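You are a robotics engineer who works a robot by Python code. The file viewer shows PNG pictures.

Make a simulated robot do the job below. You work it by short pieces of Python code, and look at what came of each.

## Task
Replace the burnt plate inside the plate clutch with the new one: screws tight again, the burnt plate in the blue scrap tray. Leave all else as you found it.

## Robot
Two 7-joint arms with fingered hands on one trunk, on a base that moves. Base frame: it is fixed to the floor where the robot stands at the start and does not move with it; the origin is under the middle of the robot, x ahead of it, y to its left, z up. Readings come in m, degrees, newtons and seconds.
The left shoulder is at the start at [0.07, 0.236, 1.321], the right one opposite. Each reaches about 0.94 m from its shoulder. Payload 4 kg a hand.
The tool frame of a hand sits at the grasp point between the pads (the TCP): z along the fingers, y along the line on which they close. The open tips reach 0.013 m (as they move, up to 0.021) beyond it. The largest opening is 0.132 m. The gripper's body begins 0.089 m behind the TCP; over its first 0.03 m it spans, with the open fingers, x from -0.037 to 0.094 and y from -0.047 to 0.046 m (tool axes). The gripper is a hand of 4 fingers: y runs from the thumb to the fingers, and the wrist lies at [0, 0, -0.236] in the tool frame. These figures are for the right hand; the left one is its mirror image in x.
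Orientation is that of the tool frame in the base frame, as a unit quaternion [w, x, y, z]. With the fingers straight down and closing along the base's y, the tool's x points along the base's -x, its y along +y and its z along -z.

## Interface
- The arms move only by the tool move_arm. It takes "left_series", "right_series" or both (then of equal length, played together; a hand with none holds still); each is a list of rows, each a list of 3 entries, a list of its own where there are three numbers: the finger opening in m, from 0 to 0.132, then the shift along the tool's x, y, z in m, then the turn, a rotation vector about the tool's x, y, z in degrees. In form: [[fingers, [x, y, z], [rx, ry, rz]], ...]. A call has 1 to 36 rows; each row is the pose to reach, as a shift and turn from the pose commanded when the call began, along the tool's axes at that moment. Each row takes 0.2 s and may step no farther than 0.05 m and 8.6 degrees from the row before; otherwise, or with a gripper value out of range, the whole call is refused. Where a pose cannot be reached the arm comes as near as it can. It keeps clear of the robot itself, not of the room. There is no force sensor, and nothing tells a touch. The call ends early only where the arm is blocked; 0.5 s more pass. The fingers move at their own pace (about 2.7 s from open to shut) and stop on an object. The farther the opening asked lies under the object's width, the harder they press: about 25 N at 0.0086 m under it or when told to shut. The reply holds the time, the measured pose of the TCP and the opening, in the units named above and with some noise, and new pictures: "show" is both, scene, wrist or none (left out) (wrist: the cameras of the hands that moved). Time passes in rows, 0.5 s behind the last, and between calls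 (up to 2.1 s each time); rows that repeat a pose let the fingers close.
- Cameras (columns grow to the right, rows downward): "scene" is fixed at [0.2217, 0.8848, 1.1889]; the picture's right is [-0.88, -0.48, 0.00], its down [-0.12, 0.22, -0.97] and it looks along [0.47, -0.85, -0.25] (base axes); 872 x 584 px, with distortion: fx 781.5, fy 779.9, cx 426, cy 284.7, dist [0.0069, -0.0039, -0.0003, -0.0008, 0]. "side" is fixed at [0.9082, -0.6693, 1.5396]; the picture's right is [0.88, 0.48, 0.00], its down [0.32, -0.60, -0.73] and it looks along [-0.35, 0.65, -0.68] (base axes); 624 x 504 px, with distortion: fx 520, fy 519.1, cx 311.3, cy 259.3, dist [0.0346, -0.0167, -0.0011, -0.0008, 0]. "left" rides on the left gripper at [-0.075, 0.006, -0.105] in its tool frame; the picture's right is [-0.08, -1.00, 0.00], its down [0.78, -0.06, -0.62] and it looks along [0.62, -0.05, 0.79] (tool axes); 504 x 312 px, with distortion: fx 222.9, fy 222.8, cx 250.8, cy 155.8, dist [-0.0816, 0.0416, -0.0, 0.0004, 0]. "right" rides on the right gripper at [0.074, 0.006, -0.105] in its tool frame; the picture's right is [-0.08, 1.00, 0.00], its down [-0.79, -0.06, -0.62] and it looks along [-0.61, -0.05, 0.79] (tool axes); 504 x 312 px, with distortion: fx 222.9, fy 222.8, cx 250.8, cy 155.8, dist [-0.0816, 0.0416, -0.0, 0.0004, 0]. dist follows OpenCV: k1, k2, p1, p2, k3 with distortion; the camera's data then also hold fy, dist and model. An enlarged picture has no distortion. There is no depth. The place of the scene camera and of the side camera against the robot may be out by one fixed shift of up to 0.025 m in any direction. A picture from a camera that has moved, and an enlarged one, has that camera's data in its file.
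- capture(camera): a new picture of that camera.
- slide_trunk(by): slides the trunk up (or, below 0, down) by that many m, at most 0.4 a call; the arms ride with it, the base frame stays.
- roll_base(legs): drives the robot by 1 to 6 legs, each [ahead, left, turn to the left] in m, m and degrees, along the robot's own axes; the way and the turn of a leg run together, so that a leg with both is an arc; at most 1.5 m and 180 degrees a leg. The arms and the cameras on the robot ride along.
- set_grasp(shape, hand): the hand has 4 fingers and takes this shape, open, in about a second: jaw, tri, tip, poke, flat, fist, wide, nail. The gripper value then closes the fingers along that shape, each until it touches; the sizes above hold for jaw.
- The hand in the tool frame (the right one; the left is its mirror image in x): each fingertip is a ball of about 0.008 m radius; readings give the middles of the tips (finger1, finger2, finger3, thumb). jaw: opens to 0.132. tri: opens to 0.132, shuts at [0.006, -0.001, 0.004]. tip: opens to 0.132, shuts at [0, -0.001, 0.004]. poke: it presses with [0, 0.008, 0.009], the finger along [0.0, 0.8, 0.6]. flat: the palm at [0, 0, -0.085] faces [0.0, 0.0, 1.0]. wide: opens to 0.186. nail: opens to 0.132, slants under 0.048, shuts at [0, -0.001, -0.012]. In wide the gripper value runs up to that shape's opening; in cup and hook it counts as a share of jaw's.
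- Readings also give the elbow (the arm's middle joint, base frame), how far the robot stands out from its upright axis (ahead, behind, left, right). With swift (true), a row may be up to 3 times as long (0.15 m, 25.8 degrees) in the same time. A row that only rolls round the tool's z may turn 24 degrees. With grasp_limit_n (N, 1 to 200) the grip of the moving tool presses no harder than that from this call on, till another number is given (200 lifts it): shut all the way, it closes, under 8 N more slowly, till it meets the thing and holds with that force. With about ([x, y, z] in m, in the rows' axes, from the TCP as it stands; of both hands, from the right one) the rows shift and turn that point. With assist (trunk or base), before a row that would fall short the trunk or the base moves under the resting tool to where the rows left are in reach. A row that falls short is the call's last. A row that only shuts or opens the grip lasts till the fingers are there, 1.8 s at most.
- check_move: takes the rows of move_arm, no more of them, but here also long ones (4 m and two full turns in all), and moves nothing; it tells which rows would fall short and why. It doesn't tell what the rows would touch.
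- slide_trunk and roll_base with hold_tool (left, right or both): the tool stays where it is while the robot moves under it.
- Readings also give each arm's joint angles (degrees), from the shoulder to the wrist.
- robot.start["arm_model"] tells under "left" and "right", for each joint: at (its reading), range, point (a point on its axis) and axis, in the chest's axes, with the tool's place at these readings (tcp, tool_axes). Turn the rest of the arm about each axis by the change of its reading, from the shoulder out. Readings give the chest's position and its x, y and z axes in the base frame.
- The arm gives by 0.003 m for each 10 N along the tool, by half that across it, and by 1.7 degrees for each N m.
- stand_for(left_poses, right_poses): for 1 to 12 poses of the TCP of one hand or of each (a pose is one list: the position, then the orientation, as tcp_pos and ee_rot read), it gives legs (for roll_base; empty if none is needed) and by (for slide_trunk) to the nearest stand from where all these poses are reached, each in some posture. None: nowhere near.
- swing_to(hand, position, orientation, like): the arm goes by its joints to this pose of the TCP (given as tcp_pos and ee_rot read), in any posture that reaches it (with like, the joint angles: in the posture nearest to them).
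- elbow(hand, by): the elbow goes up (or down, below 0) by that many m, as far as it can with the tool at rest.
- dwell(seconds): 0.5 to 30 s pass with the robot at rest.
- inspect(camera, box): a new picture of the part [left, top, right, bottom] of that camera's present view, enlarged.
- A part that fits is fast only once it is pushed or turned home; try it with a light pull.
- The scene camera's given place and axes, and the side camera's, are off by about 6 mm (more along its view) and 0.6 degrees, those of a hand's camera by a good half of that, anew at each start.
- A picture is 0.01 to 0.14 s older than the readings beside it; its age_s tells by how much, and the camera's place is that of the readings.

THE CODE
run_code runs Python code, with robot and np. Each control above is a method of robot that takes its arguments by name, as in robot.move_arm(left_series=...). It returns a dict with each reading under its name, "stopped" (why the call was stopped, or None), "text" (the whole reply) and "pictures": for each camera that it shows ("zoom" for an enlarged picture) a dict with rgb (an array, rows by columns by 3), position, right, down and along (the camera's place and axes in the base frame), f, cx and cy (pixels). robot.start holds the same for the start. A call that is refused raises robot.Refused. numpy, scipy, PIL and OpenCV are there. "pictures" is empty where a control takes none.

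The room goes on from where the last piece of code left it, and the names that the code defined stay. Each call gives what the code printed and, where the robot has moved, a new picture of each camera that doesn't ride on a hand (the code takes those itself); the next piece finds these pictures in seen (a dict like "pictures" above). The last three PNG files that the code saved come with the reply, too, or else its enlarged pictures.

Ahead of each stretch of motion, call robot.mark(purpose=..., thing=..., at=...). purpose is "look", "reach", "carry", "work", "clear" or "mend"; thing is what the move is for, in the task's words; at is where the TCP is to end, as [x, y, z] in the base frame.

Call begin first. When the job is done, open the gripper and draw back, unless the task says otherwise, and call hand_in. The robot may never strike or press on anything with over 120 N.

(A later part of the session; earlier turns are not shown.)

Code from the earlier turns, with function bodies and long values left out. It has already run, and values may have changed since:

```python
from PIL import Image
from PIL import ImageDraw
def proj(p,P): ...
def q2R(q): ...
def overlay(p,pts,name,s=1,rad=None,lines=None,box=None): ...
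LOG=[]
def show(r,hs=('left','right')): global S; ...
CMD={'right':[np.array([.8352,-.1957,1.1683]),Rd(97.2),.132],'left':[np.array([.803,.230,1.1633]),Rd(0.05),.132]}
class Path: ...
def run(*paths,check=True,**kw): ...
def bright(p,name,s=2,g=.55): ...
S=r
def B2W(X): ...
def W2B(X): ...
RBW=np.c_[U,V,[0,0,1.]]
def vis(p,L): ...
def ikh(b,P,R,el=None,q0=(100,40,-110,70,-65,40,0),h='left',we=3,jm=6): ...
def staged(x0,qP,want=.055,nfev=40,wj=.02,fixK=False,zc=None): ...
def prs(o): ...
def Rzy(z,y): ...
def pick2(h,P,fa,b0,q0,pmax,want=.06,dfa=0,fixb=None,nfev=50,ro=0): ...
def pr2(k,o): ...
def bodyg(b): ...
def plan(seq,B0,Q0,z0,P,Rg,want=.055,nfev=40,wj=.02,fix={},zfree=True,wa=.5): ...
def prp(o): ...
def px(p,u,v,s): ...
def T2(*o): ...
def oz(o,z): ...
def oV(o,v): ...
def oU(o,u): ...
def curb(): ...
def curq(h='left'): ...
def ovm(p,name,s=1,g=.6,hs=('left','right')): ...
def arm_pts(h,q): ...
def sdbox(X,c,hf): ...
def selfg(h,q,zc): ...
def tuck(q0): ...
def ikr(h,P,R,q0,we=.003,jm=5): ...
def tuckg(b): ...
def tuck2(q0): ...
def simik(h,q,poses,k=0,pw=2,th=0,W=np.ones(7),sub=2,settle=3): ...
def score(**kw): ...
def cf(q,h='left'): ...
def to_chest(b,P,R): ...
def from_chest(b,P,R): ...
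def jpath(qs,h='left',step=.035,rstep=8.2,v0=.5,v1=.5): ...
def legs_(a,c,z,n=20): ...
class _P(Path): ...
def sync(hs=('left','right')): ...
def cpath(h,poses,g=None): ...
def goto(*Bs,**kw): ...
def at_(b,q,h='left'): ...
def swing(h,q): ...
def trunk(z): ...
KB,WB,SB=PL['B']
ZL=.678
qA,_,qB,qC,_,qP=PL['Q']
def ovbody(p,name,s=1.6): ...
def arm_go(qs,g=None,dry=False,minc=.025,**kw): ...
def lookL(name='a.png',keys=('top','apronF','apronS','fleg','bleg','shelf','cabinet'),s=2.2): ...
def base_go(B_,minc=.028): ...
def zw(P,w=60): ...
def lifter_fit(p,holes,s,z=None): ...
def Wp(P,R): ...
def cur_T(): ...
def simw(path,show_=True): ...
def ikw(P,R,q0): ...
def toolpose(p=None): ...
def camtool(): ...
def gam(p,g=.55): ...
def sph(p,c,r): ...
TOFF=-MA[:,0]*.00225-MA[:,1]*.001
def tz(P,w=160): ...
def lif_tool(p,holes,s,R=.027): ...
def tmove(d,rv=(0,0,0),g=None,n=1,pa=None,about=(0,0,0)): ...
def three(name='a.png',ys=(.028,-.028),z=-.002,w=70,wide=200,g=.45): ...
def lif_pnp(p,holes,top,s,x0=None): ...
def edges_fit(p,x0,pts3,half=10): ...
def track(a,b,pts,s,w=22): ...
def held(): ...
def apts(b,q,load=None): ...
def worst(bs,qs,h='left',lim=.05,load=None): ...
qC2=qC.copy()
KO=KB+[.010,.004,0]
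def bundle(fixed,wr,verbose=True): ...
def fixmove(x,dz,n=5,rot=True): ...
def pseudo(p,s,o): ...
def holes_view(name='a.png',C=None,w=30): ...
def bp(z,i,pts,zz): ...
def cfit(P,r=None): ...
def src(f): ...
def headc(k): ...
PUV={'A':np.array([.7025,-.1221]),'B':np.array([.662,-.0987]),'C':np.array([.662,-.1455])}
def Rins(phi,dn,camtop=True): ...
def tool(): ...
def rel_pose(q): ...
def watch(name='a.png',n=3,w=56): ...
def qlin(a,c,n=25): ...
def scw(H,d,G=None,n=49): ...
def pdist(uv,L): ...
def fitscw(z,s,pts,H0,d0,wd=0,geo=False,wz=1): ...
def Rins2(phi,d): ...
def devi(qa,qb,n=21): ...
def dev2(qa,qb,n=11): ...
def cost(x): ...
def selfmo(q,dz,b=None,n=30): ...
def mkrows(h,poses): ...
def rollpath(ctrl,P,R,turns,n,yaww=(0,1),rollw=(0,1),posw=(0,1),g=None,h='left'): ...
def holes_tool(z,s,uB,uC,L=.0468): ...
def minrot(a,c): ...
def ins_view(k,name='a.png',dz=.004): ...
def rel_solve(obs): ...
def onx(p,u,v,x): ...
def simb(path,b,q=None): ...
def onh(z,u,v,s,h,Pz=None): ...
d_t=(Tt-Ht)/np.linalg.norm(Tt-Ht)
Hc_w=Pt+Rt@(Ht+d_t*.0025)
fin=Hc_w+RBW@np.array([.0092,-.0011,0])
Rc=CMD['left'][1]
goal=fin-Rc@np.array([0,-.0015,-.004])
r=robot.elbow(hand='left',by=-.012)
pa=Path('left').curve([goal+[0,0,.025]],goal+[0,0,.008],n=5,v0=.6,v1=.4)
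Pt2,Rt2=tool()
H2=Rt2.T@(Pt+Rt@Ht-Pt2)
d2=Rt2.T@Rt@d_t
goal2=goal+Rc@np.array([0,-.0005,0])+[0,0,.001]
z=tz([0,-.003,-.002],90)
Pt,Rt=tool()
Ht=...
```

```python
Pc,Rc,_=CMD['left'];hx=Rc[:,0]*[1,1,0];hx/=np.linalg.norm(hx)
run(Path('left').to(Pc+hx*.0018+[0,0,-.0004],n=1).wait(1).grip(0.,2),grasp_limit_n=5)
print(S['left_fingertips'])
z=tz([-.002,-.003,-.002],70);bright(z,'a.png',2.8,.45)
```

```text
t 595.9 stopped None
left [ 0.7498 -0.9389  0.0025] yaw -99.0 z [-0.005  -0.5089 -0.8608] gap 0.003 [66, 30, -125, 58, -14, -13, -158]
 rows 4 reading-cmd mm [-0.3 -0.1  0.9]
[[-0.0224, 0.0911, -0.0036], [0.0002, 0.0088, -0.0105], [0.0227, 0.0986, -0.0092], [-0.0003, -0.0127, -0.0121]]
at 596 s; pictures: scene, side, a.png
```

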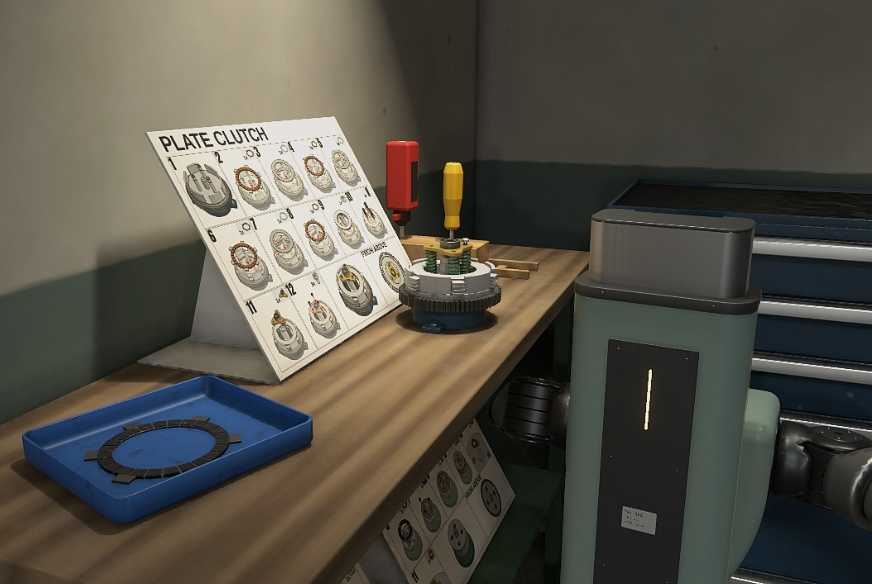

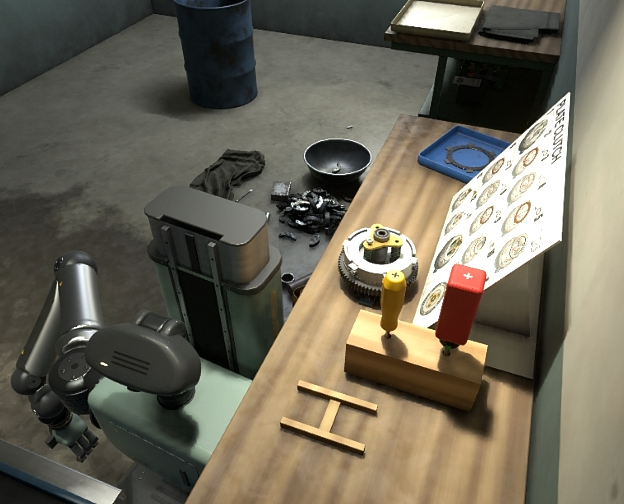

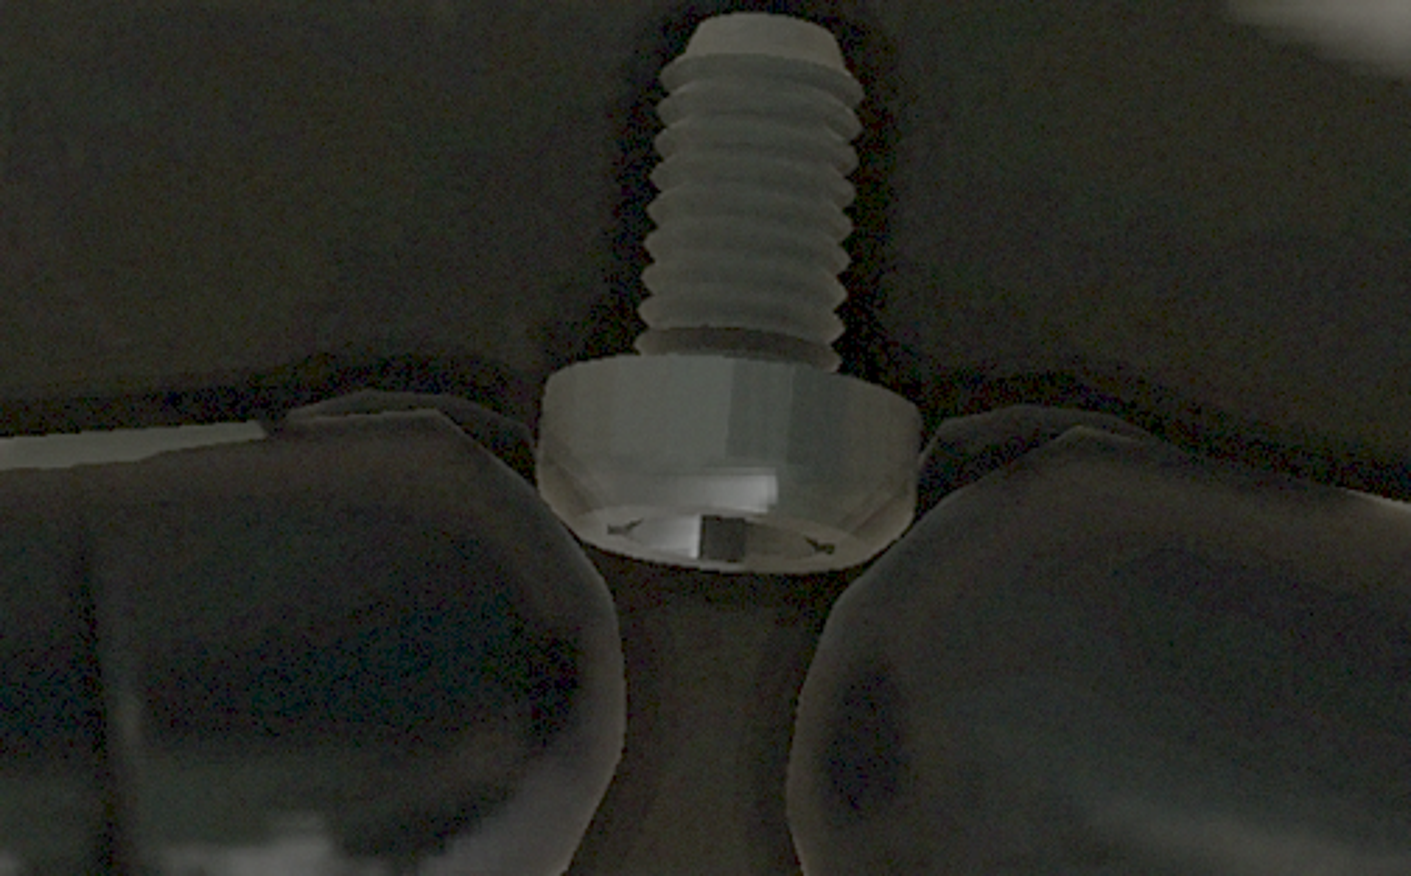

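```python
robot.mark(purpose='carry',thing='second screw, to the rear hole in the lifter plate',at=B2W(np.r_[PUV['A'],.99])[0].tolist())
P0=CMD['left'][0].copy();ub=RBW@np.array([1.,0,0]);SG=[]
def watch(name='a.png',n=3,w=70,c=(-.005,-.002,0.),half=.0105):
    c=np.array(c);z=tz(c-TOFF,w);SG.append((S['time_s'],z));L=SG[-n:];im=Image.new('RGB',(500*len(L),620))
    for i,(t,z_) in enumerate(L):
        u,v=proj(z_,c)[0];hw=z_['f']*half/.125/1.0
        im.paste(Image.fromarray(gam(z_,.5)['rgb']).crop((int(u-hw*.8),int(v-hw),int(u+hw*.8),int(v+hw))).resize((500,620),Image.BICUBIC),(500*i,0));ImageDraw.Draw(im).text((500*i+5,5),'t=%.1f'%t)
    im.save(name);print('gap',S['left_finger_gap'],'gravity in tool',(q2R(S['left_ee_rot']).T@[0,0,-1]).round(2));return z
watch()
run(Path('left').to(P0+[0,0,.004],n=1).to(P0+[0,0,.011],n=1).to(P0+[0,0,.019]+ub*.001,n=1).to(P0+[0,0,.028]+ub*.004,n=1).to(P0+[0,0,.038]+ub*.01,n=1))
print(S['left_fingertips']);z=watch()
```

```text
gap 0.003 gravity in tool [ 0.5  -0.09  0.86]
t 597.4 stopped None
left [ 0.7591 -0.9371  0.04  ] yaw -99.0 z [-0.0124 -0.5083 -0.8611] gap 0.003 [71, 35, -125, 66, -16, -14, -158]
 rows 5 reading-cmd mm [-0.9  0.5  0.4]
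[[-0.0235, 0.087, 0.0], [0.0002, 0.0088, -0.0105], [0.0236, 0.0818, 0.0018], [-0.0003, -0.0127, -0.0121]]
gap 0.003 gravity in tool [ 0.5  -0.08  0.86]
at 597 s; pictures: scene, side, a.png
```

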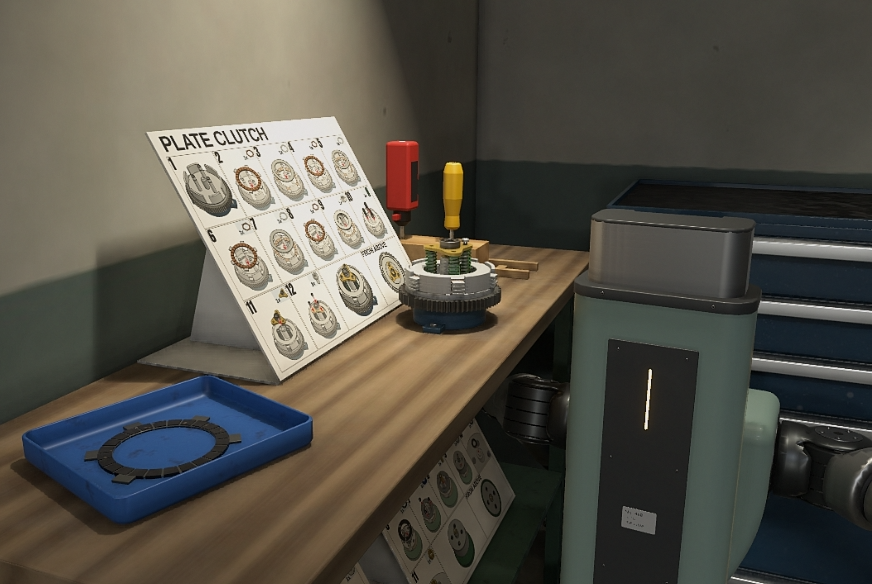

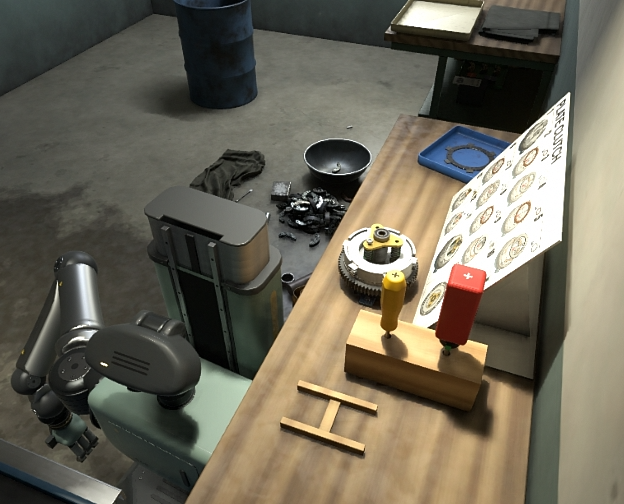

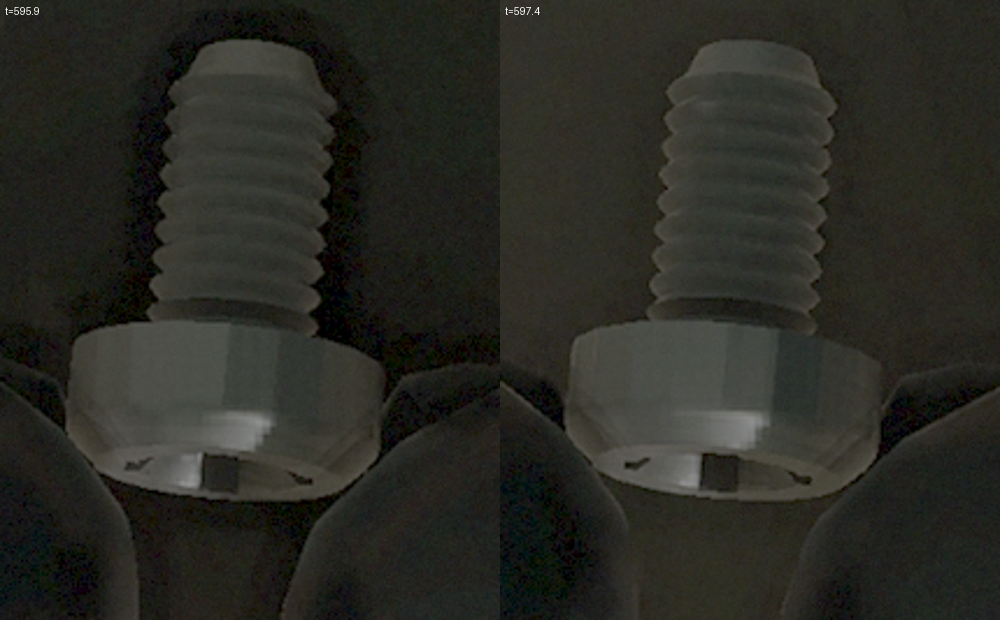

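```python
LOAD=.02
trunk(ZL);print(worst([curb()],[curq()],lim=.04))
Pw,Rw=rel_pose(qC2)
for via in ((0.78,-1.02,0.15),(0.78,-1.0,0.17)):
    pa=Path('left').curve([B2W(np.array(via))[0]],Pw,Rw,step=.04);Q=simb(pa,curb())
    bs=legs_(curb(),WB,ZL,25);print('L',worst(bs,[Q[-1]]*99))
z=watch()
```

```text
t 598.6 stopped None
left [ 0.7582 -0.9367  0.0833] yaw -99.0 z [-0.0124 -0.5083 -0.8611] gap 0.003 [71, 35, -124, 66, -16, -14, -159]
chest [0.428, -0.2769, 0.6784]
thumb-cabinet:23 ua-fleg:39
rows 10 pred [  90.   47. -111.   49.  -66.   29. -114.] ua-poster:33 thumb-cabinet:35 ua-bleg:37 el-bleg:37
L ua-poster:30 fa-fleg:40 el-poster:42 ua-bleg:44 el-bleg:49
rows 10 pred [  90.   47. -111.   49.  -65.   29. -114.] el-bleg:29 ua-poster:30 ua-bleg:32 thumb-cabinet:34
L ua-poster:30 fa-fleg:41 el-poster:42 ua-bleg:44 el-bleg:49
gap 0.003 gravity in tool [ 0.5  -0.08  0.86]
at 599 s; pictures: scene, side, a.png
```

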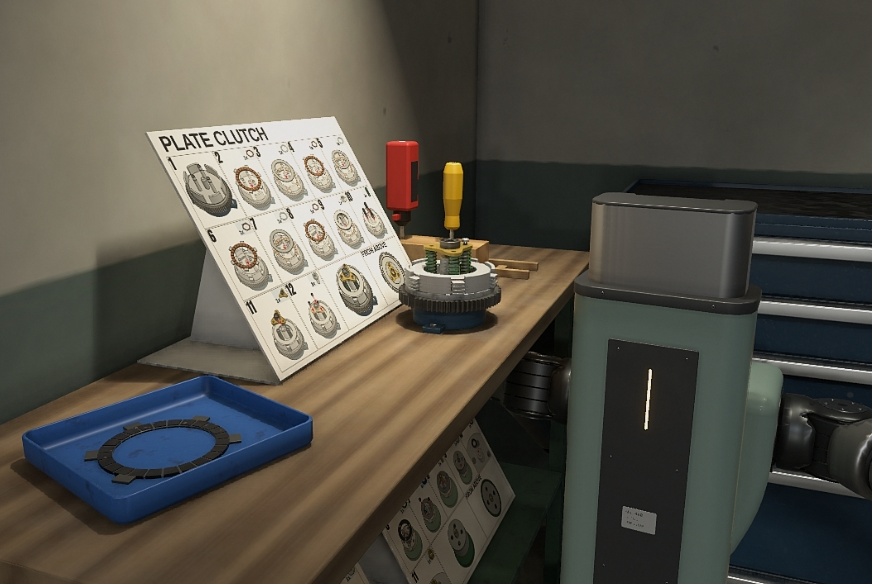

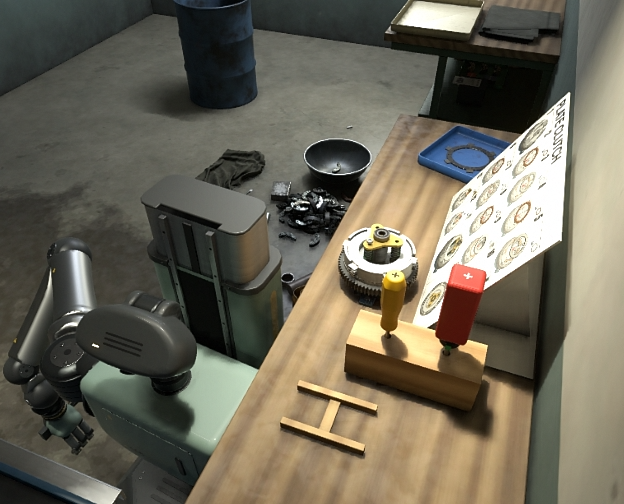

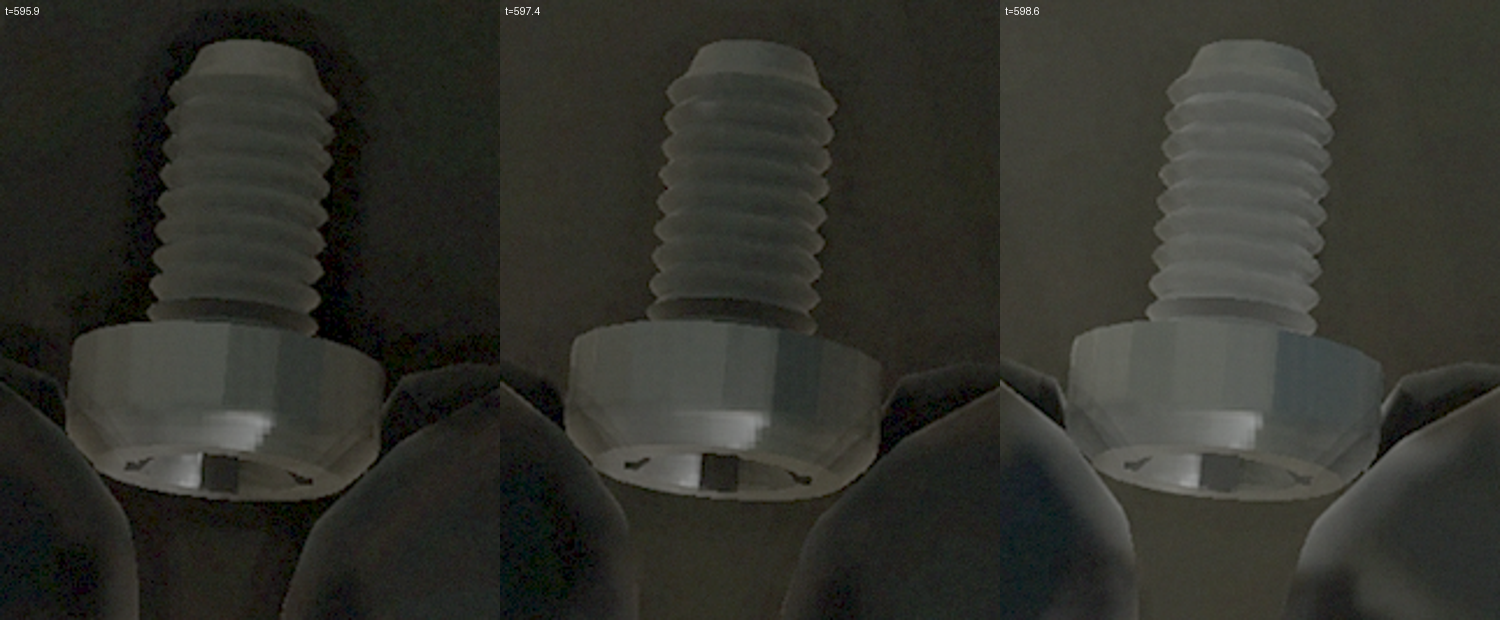

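```python
pa=Path('left').curve([B2W(np.array((0.78,-1.02,0.15)))[0]],Pw,Rw,step=.04)
run(pa);print(worst([curb()],[curq()]))
base_go(WB,minc=.024)
z=watch()
Q=arm_go([qB],dry=True)
bs=legs_(curb(),KO,ZL,25);print('L',worst(bs,[Q[-1]]*99))
```

```text
t 601.2 stopped None
left [ 0.9014 -0.9013  0.2973] yaw -28.4 z [-0.2816 -0.1132 -0.9528] gap 0.003 [88, 46, -107, 46, -68, 28, -117]
 rows 10 reading-cmd mm [ 2.6 -1.8  0.4]
ua-poster:43 ua-bleg:48
L ua-poster:32 fa-fleg:38 el-poster:45 ua-bleg:48 | R  | body 0.023
t 603.2 stopped None
left [ 0.8431 -0.7199  0.2982] yaw -9.5 z [-0.2253 -0.1991 -0.9537] gap 0.003 [88, 46, -107, 47, -68, 28, -117]
right [-0.1907 -0.504   0.2118] yaw -67.5 z [ 0.0122  0.0255 -0.9996] gap 0.0208 [85, 136, -131, 138, -55, -27, -10]
base [  0.157   -0.3047 -76.05     0.6786] err [2.4 0.1 0.2]
 now fa-fleg:42 body 0.040
gap 0.003 gravity in tool [-0.18  0.24  0.95]
rows 18 pred [  90.   55.  -78.   57.  -17.   14. -111.] el-poster:35 fa-poster:36 fa-fleg:43 cam-backwall:44
L el-poster:35 fa-poster:36 fing-poster:36 cam-poster:40 cam-backwall:44 w5-apronS:47 thumb-apronS:48
at 603 s; pictures: scene, side, a.png
```

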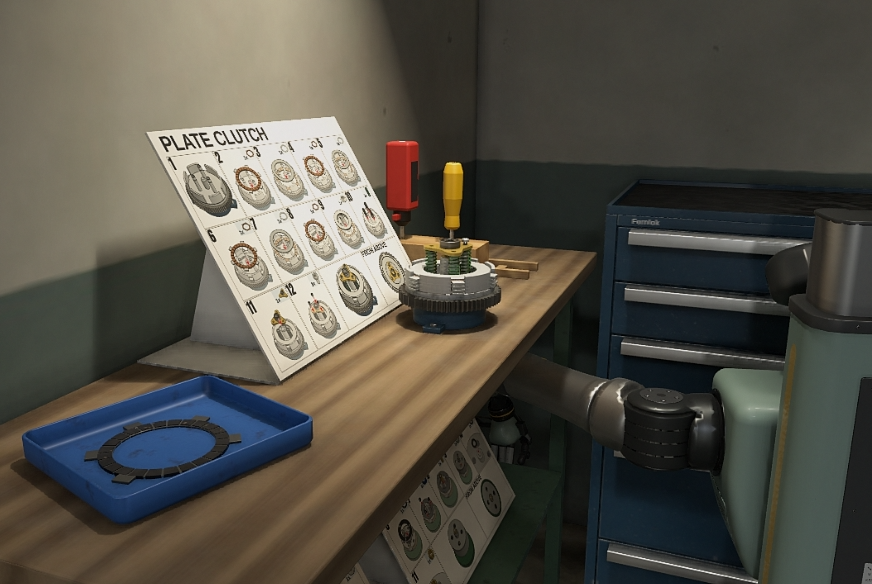

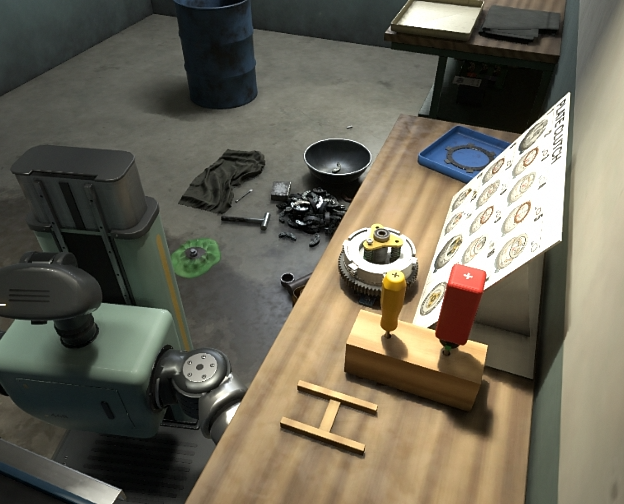

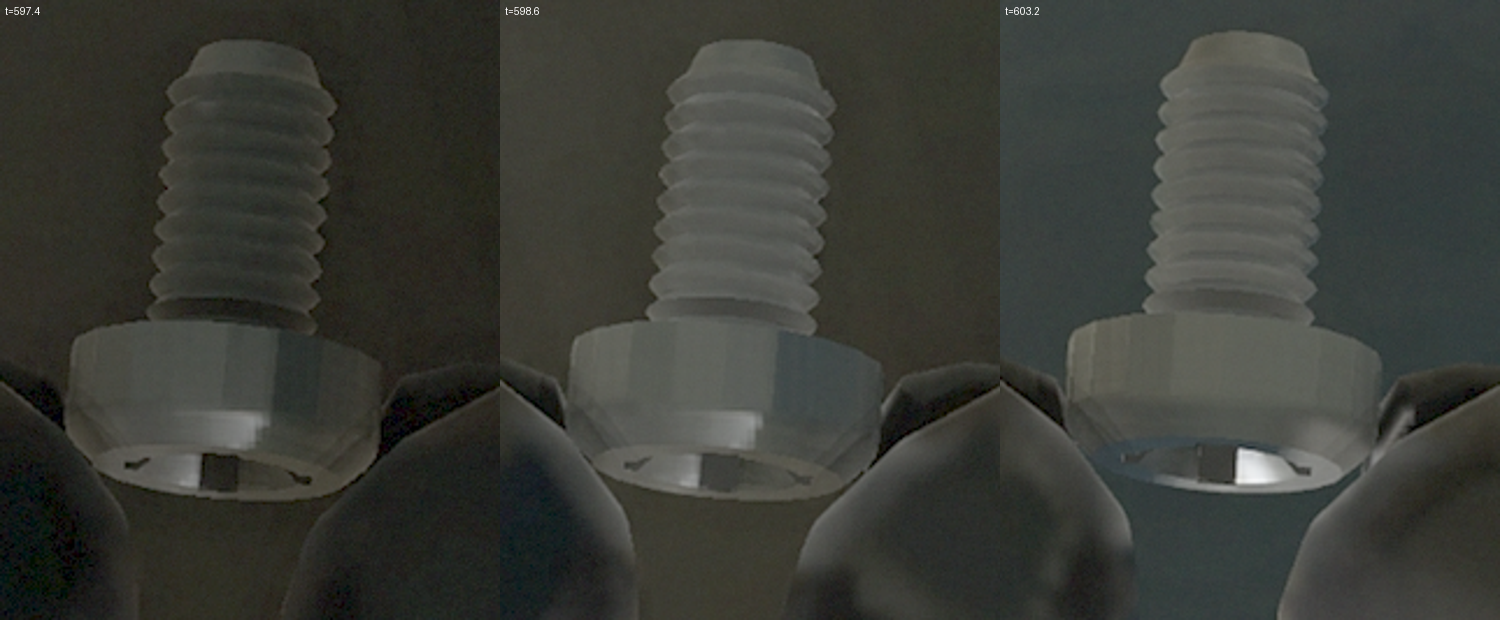

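```python
arm_go([qB])
watch()
base_go(KO)
z=watch()
Q=arm_go([[95,69,-83,88,-15,16,-108],qA],dry=True)
print('trunk',worst([np.r_[curb()[:3],z_] for z_ in np.linspace(ZL,1.25,30)],[Q[-1]]*99))
```

```text
rows 18 pred [  90.   55.  -78.   57.  -17.   14. -111.] el-poster:35 fa-poster:36 fa-fleg:43 cam-backwall:44
t 607.3 stopped None
left [ 0.938  -0.9337  0.702 ] yaw -66.0 z [ 0.0749 -0.9937 -0.0838] gap 0.0025 [90, 55, -77, 57, -18, 14, -112]
 rows 18 reading-cmd mm [ 2.   1.3 -0.5]
 now el-poster:35 fa-poster:36 cam-backwall:43
gap 0.0025 gravity in tool [0.23 0.97 0.08]
L el-poster:35 fa-poster:36 fing-poster:36 cam-poster:39 cam-backwall:43 w5-apronS:47 thumb-apronS:48 wr-poster:49 | R  | body 0.040
t 610.2 stopped None
left [ 0.76   -0.4615  0.701 ] yaw -52.8 z [ 0.2975 -0.9509 -0.0853] gap 0.0021 [90, 55, -77, 57, -18, 14, -112]
right [-0.4356 -0.2967  0.2124] yaw -54.8 z [ 0.0085  0.0294 -0.9995] gap 0.0208 [85, 136, -131, 138, -55, -27, -10]
base [ -0.1094   0.0172 -63.05     0.6777] err [-0.4  1.  -0.2]
 now fing-poster:38 body 0.130
gap 0.0021 gravity in tool [0.23 0.97 0.09]
rows 13 pred [  81.   83.  -76.  115.  -11.   18. -102.] 
trunk el-top:39 w5-top:40 cam-top:41 wr-top:45 fa-top:45
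at 610 s; pictures: scene, side, a.png
```

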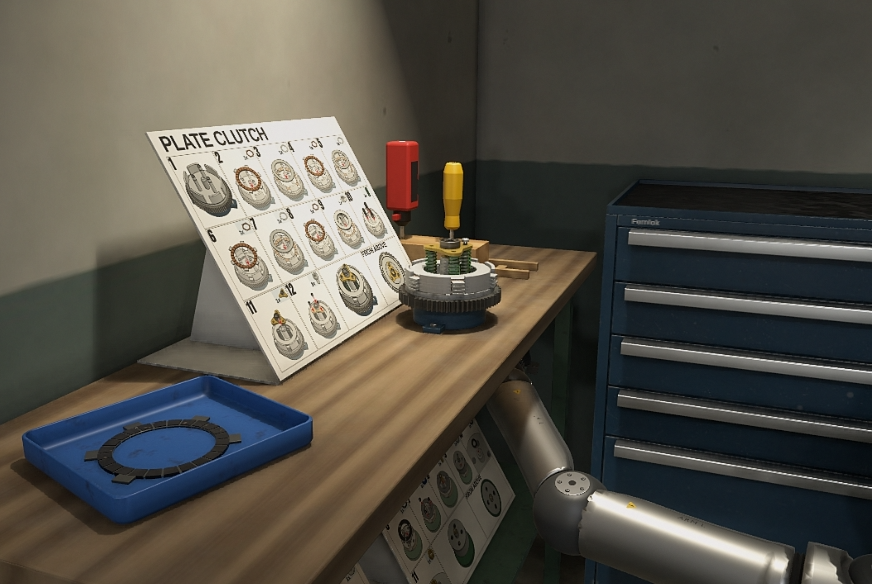

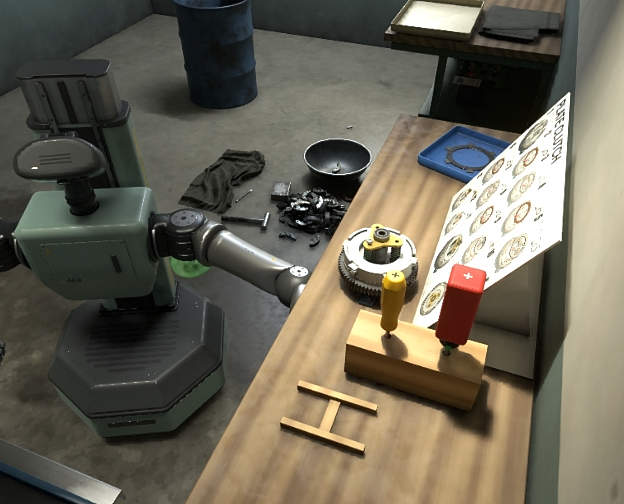

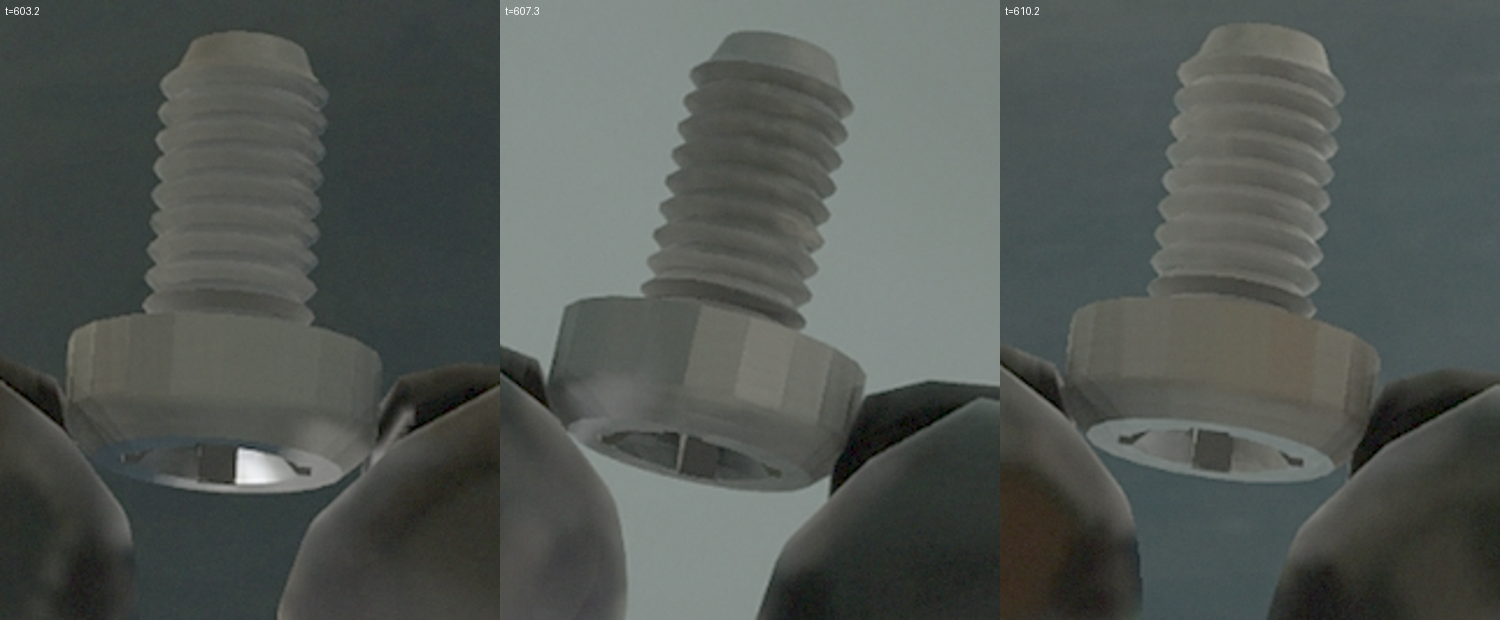

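```python
za=SG[2][1];zb=SG[-1][1];print(SG[2][0],SG[-1][0],S['left_fingertips'])
zz=tz(np.array([-.003,-.002,-.003])-TOFF,50);bright(zz,'a.png',2.8,.42)
im=Image.new('RGB',(1500,930))
for i,(t,z_) in enumerate([SG[2],SG[3],SG[4],SG[5]]):
    im.paste(Image.fromarray(gam(z_,.4)['rgb']).crop((130,110,380,265)).resize((750,465),Image.BICUBIC),(750*(i%2),465*(i//2)))
im.save('b.png')
for L in LOG[-9:]: print(L['time_s'],L['left_finger_gap'],L['left_fingertips'][1],L['left_fingertips'][3],L['left_fingertips'][0])
```

```text
598.6 610.2 [[-0.0235, 0.087, 0.0], [-0.0002, 0.0086, -0.01], [0.0236, 0.0818, 0.0018], [0.0005, -0.0126, -0.0121]]
591.0 0.0351 [-0.0001, 0.0259, -0.0109] [0.0, -0.0268, -0.0128] [-0.0243, 0.1018, -0.0124]
593.8 0.0134 [0.0005, 0.0142, -0.0114] [-0.0001, -0.0172, -0.0119] [-0.0231, 0.1017, -0.0112]
595.9 0.003 [0.0002, 0.0088, -0.0105] [-0.0003, -0.0127, -0.0121] [-0.0224, 0.0911, -0.0036]
597.4 0.003 [0.0002, 0.0088, -0.0105] [-0.0003, -0.0127, -0.0121] [-0.0235, 0.087, 0.0]
598.6 0.003 [0.0002, 0.0088, -0.0105] [-0.0003, -0.0127, -0.0121] [-0.0235, 0.087, 0.0]
601.2 0.003 [0.0002, 0.0088, -0.0105] [-0.0003, -0.0127, -0.0121] [-0.0235, 0.087, 0.0]
603.2 0.003 [0.0002, 0.0088, -0.0105] [-0.0003, -0.0127, -0.0121] [-0.0235, 0.087, 0.0]
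607.3 0.0025 [-0.0006, 0.0098, -0.0093] [-0.0004, -0.0115, -0.0132] [-0.0235, 0.087, 0.0]
610.2 0.0021 [-0.0002, 0.0086, -0.01] [0.0005, -0.0126, -0.0121] [-0.0235, 0.087, 0.0]
at 610 s; pictures: a.png, b.png
```

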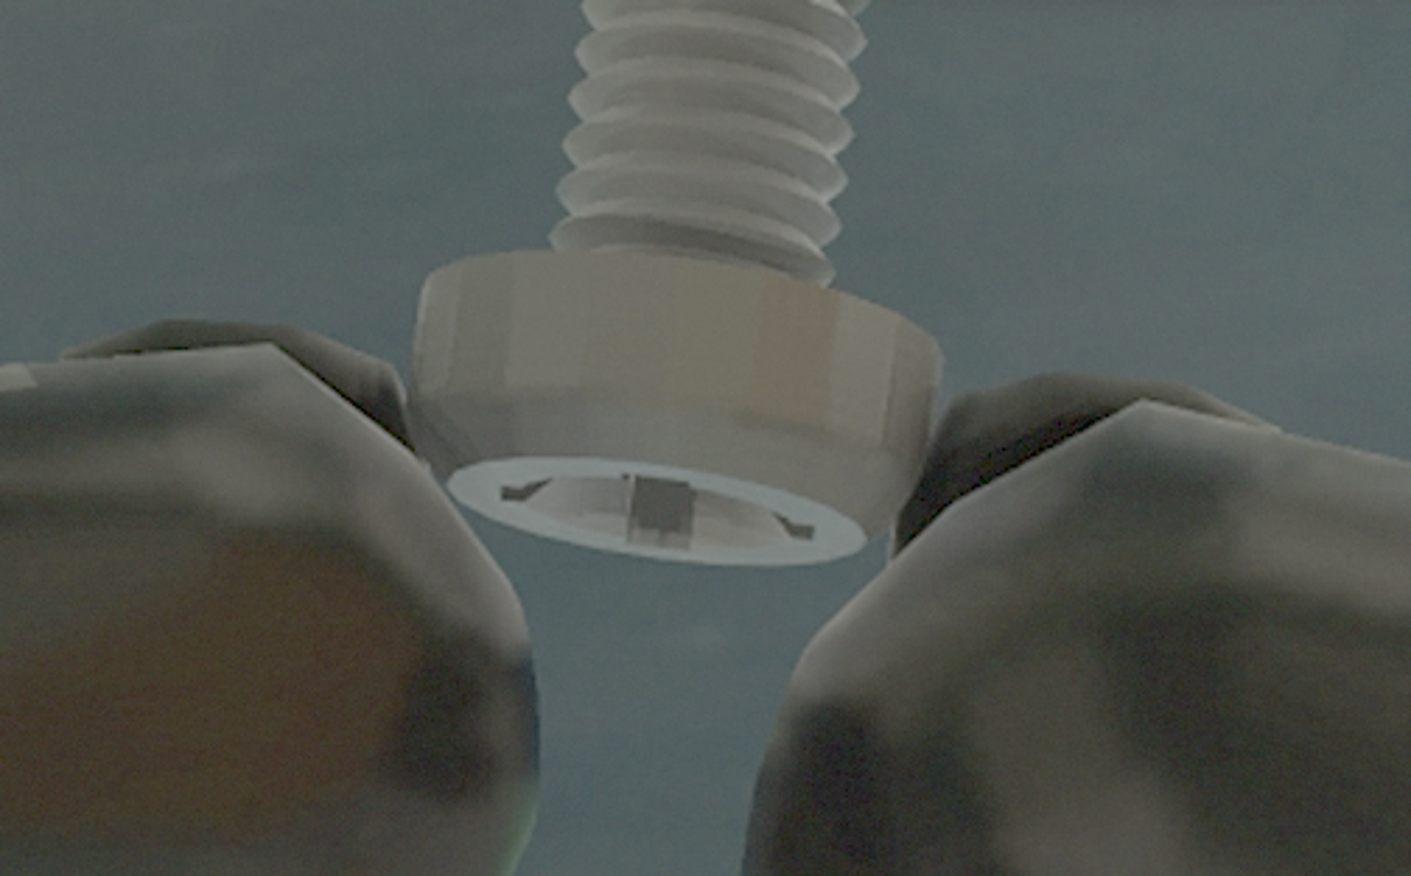

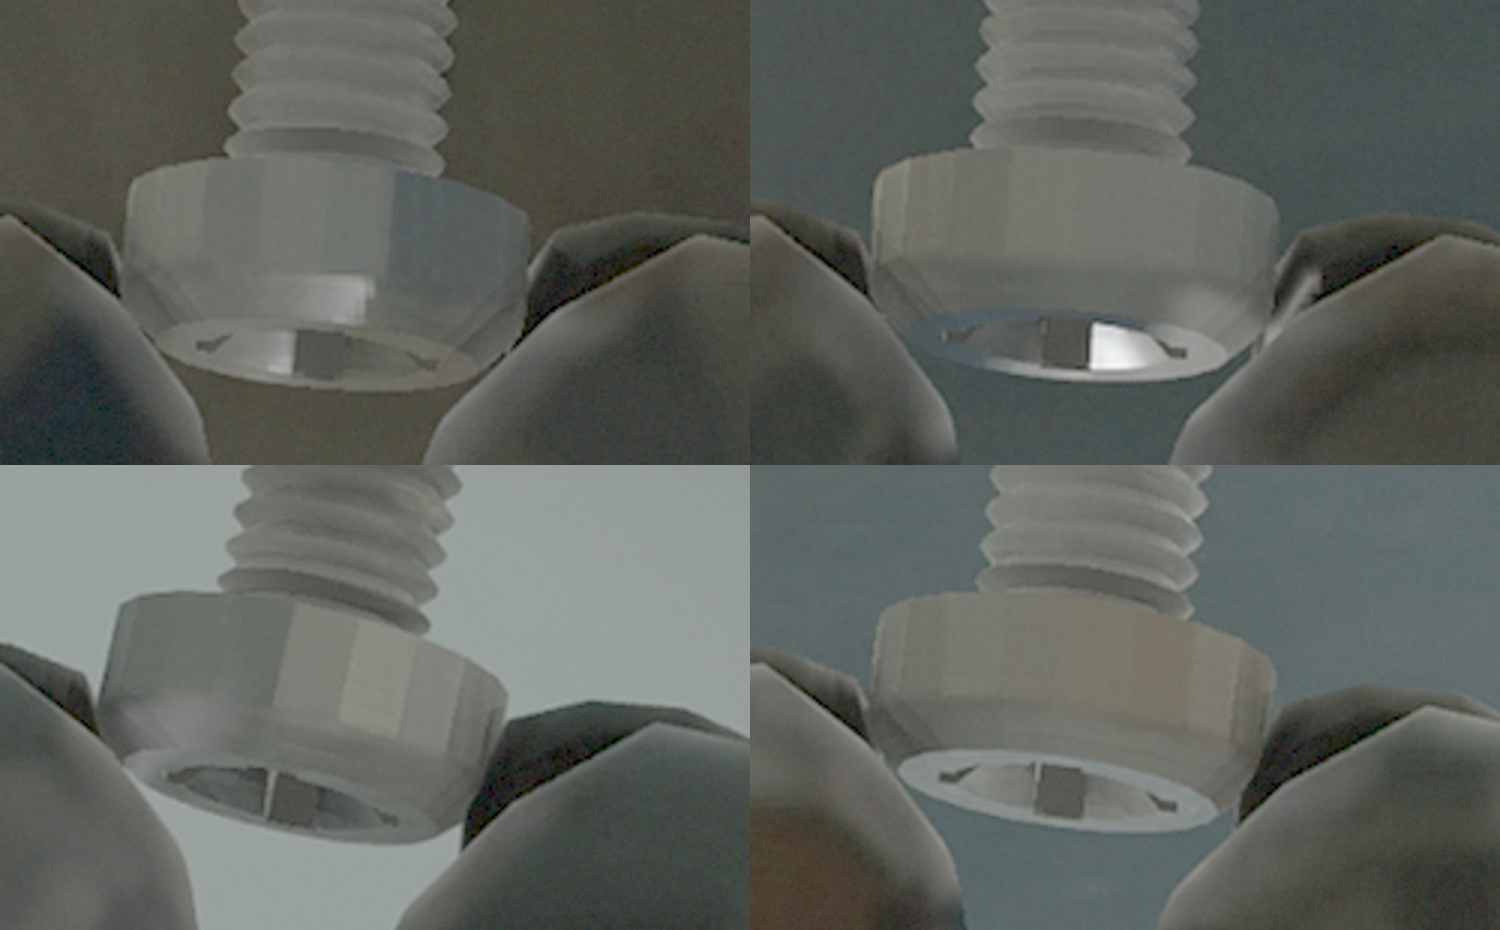

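```python
GEO=np.array([(0,.0043),(.0013,.0054),(.004,.0055),(.0138,.00295),(.015,.0021)])
pts={0:[(447,480),(866,541),(560,457),(760,565),(640,555),(760,485)],1:[(412,400),(928,465)],2:[(425,280),(943,358),(590,250),(760,270)]}
H,d,G=fitscw(zz,2.8,pts,np.array([-.001,-.002,-.0055]),[-.70,-.05,.71],wz=.6)
print('head centre',((H+d*.0025)*1000).round(2))
tips=np.array(S['left_fingertips']);L=scw(H,d)
for i,sg in ((1,-1),(3,1)):
    L.append(sph(zz,tips[i],.008));L.append(np.array([tips[i]+[x,sg*.0065,.0108] for x in (-.0045,.0045)]))
overlay(gam(zz,.42),[],'a.png',2.8,lines=L)
```

```text
H [-0.42 -1.   -1.91] d [-0.673 -0.068  0.737] tip [-10.51  -2.01   9.14] rms 1.00
head centre [-2.1  -1.16 -0.07]
at 610 s; pictures: a.png
```

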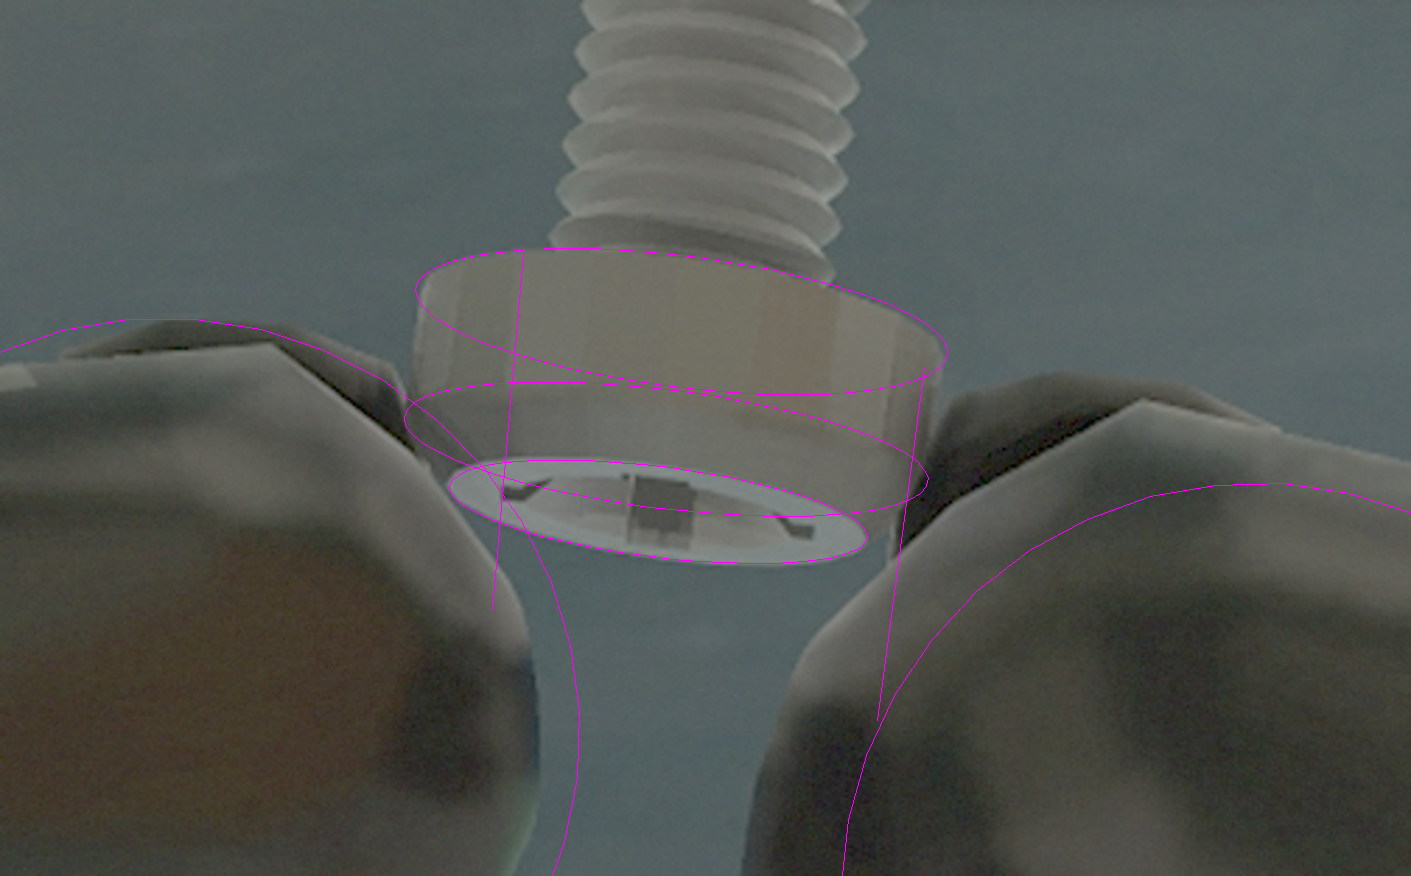

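```python
arm_go([[95,69,-83,88,-15,16,-108],qA])
t_=worst([np.r_[curb()[:3],z_] for z_ in np.linspace(ZL,1.35,30)],[curq()]*99);print('trunk',t_,'| R',worst([np.r_[curb()[:3],z_] for z_ in np.linspace(ZL,1.35,30)],[curq('right')]*99,'right',load=0))
z=watch();print(S['left_fingertips'])
```

```text
rows 13 pred [  81.   83.  -76.  115.  -11.   18. -102.] 
t 613.1 stopped None
left [ 0.4317 -0.374   0.6637] yaw -74.9 z [-0.2692 -0.9562 -0.115 ] gap 0.0021 [78, 83, -73, 115, -12, 18, -102]
 rows 13 reading-cmd mm [-0.1 -1.4  1.6]
 now 
trunk el-top:39 w5-top:41 cam-top:42 fa-top:45 wr-top:45 | R 
gap 0.0021 gravity in tool [0.19 0.98 0.11]
[[-0.0235, 0.087, 0.0], [0.0011, 0.0097, -0.0116], [0.0236, 0.0818, 0.0018], [0.0001, -0.0137, -0.0118]]
at 613 s; pictures: scene, side, a.png
```

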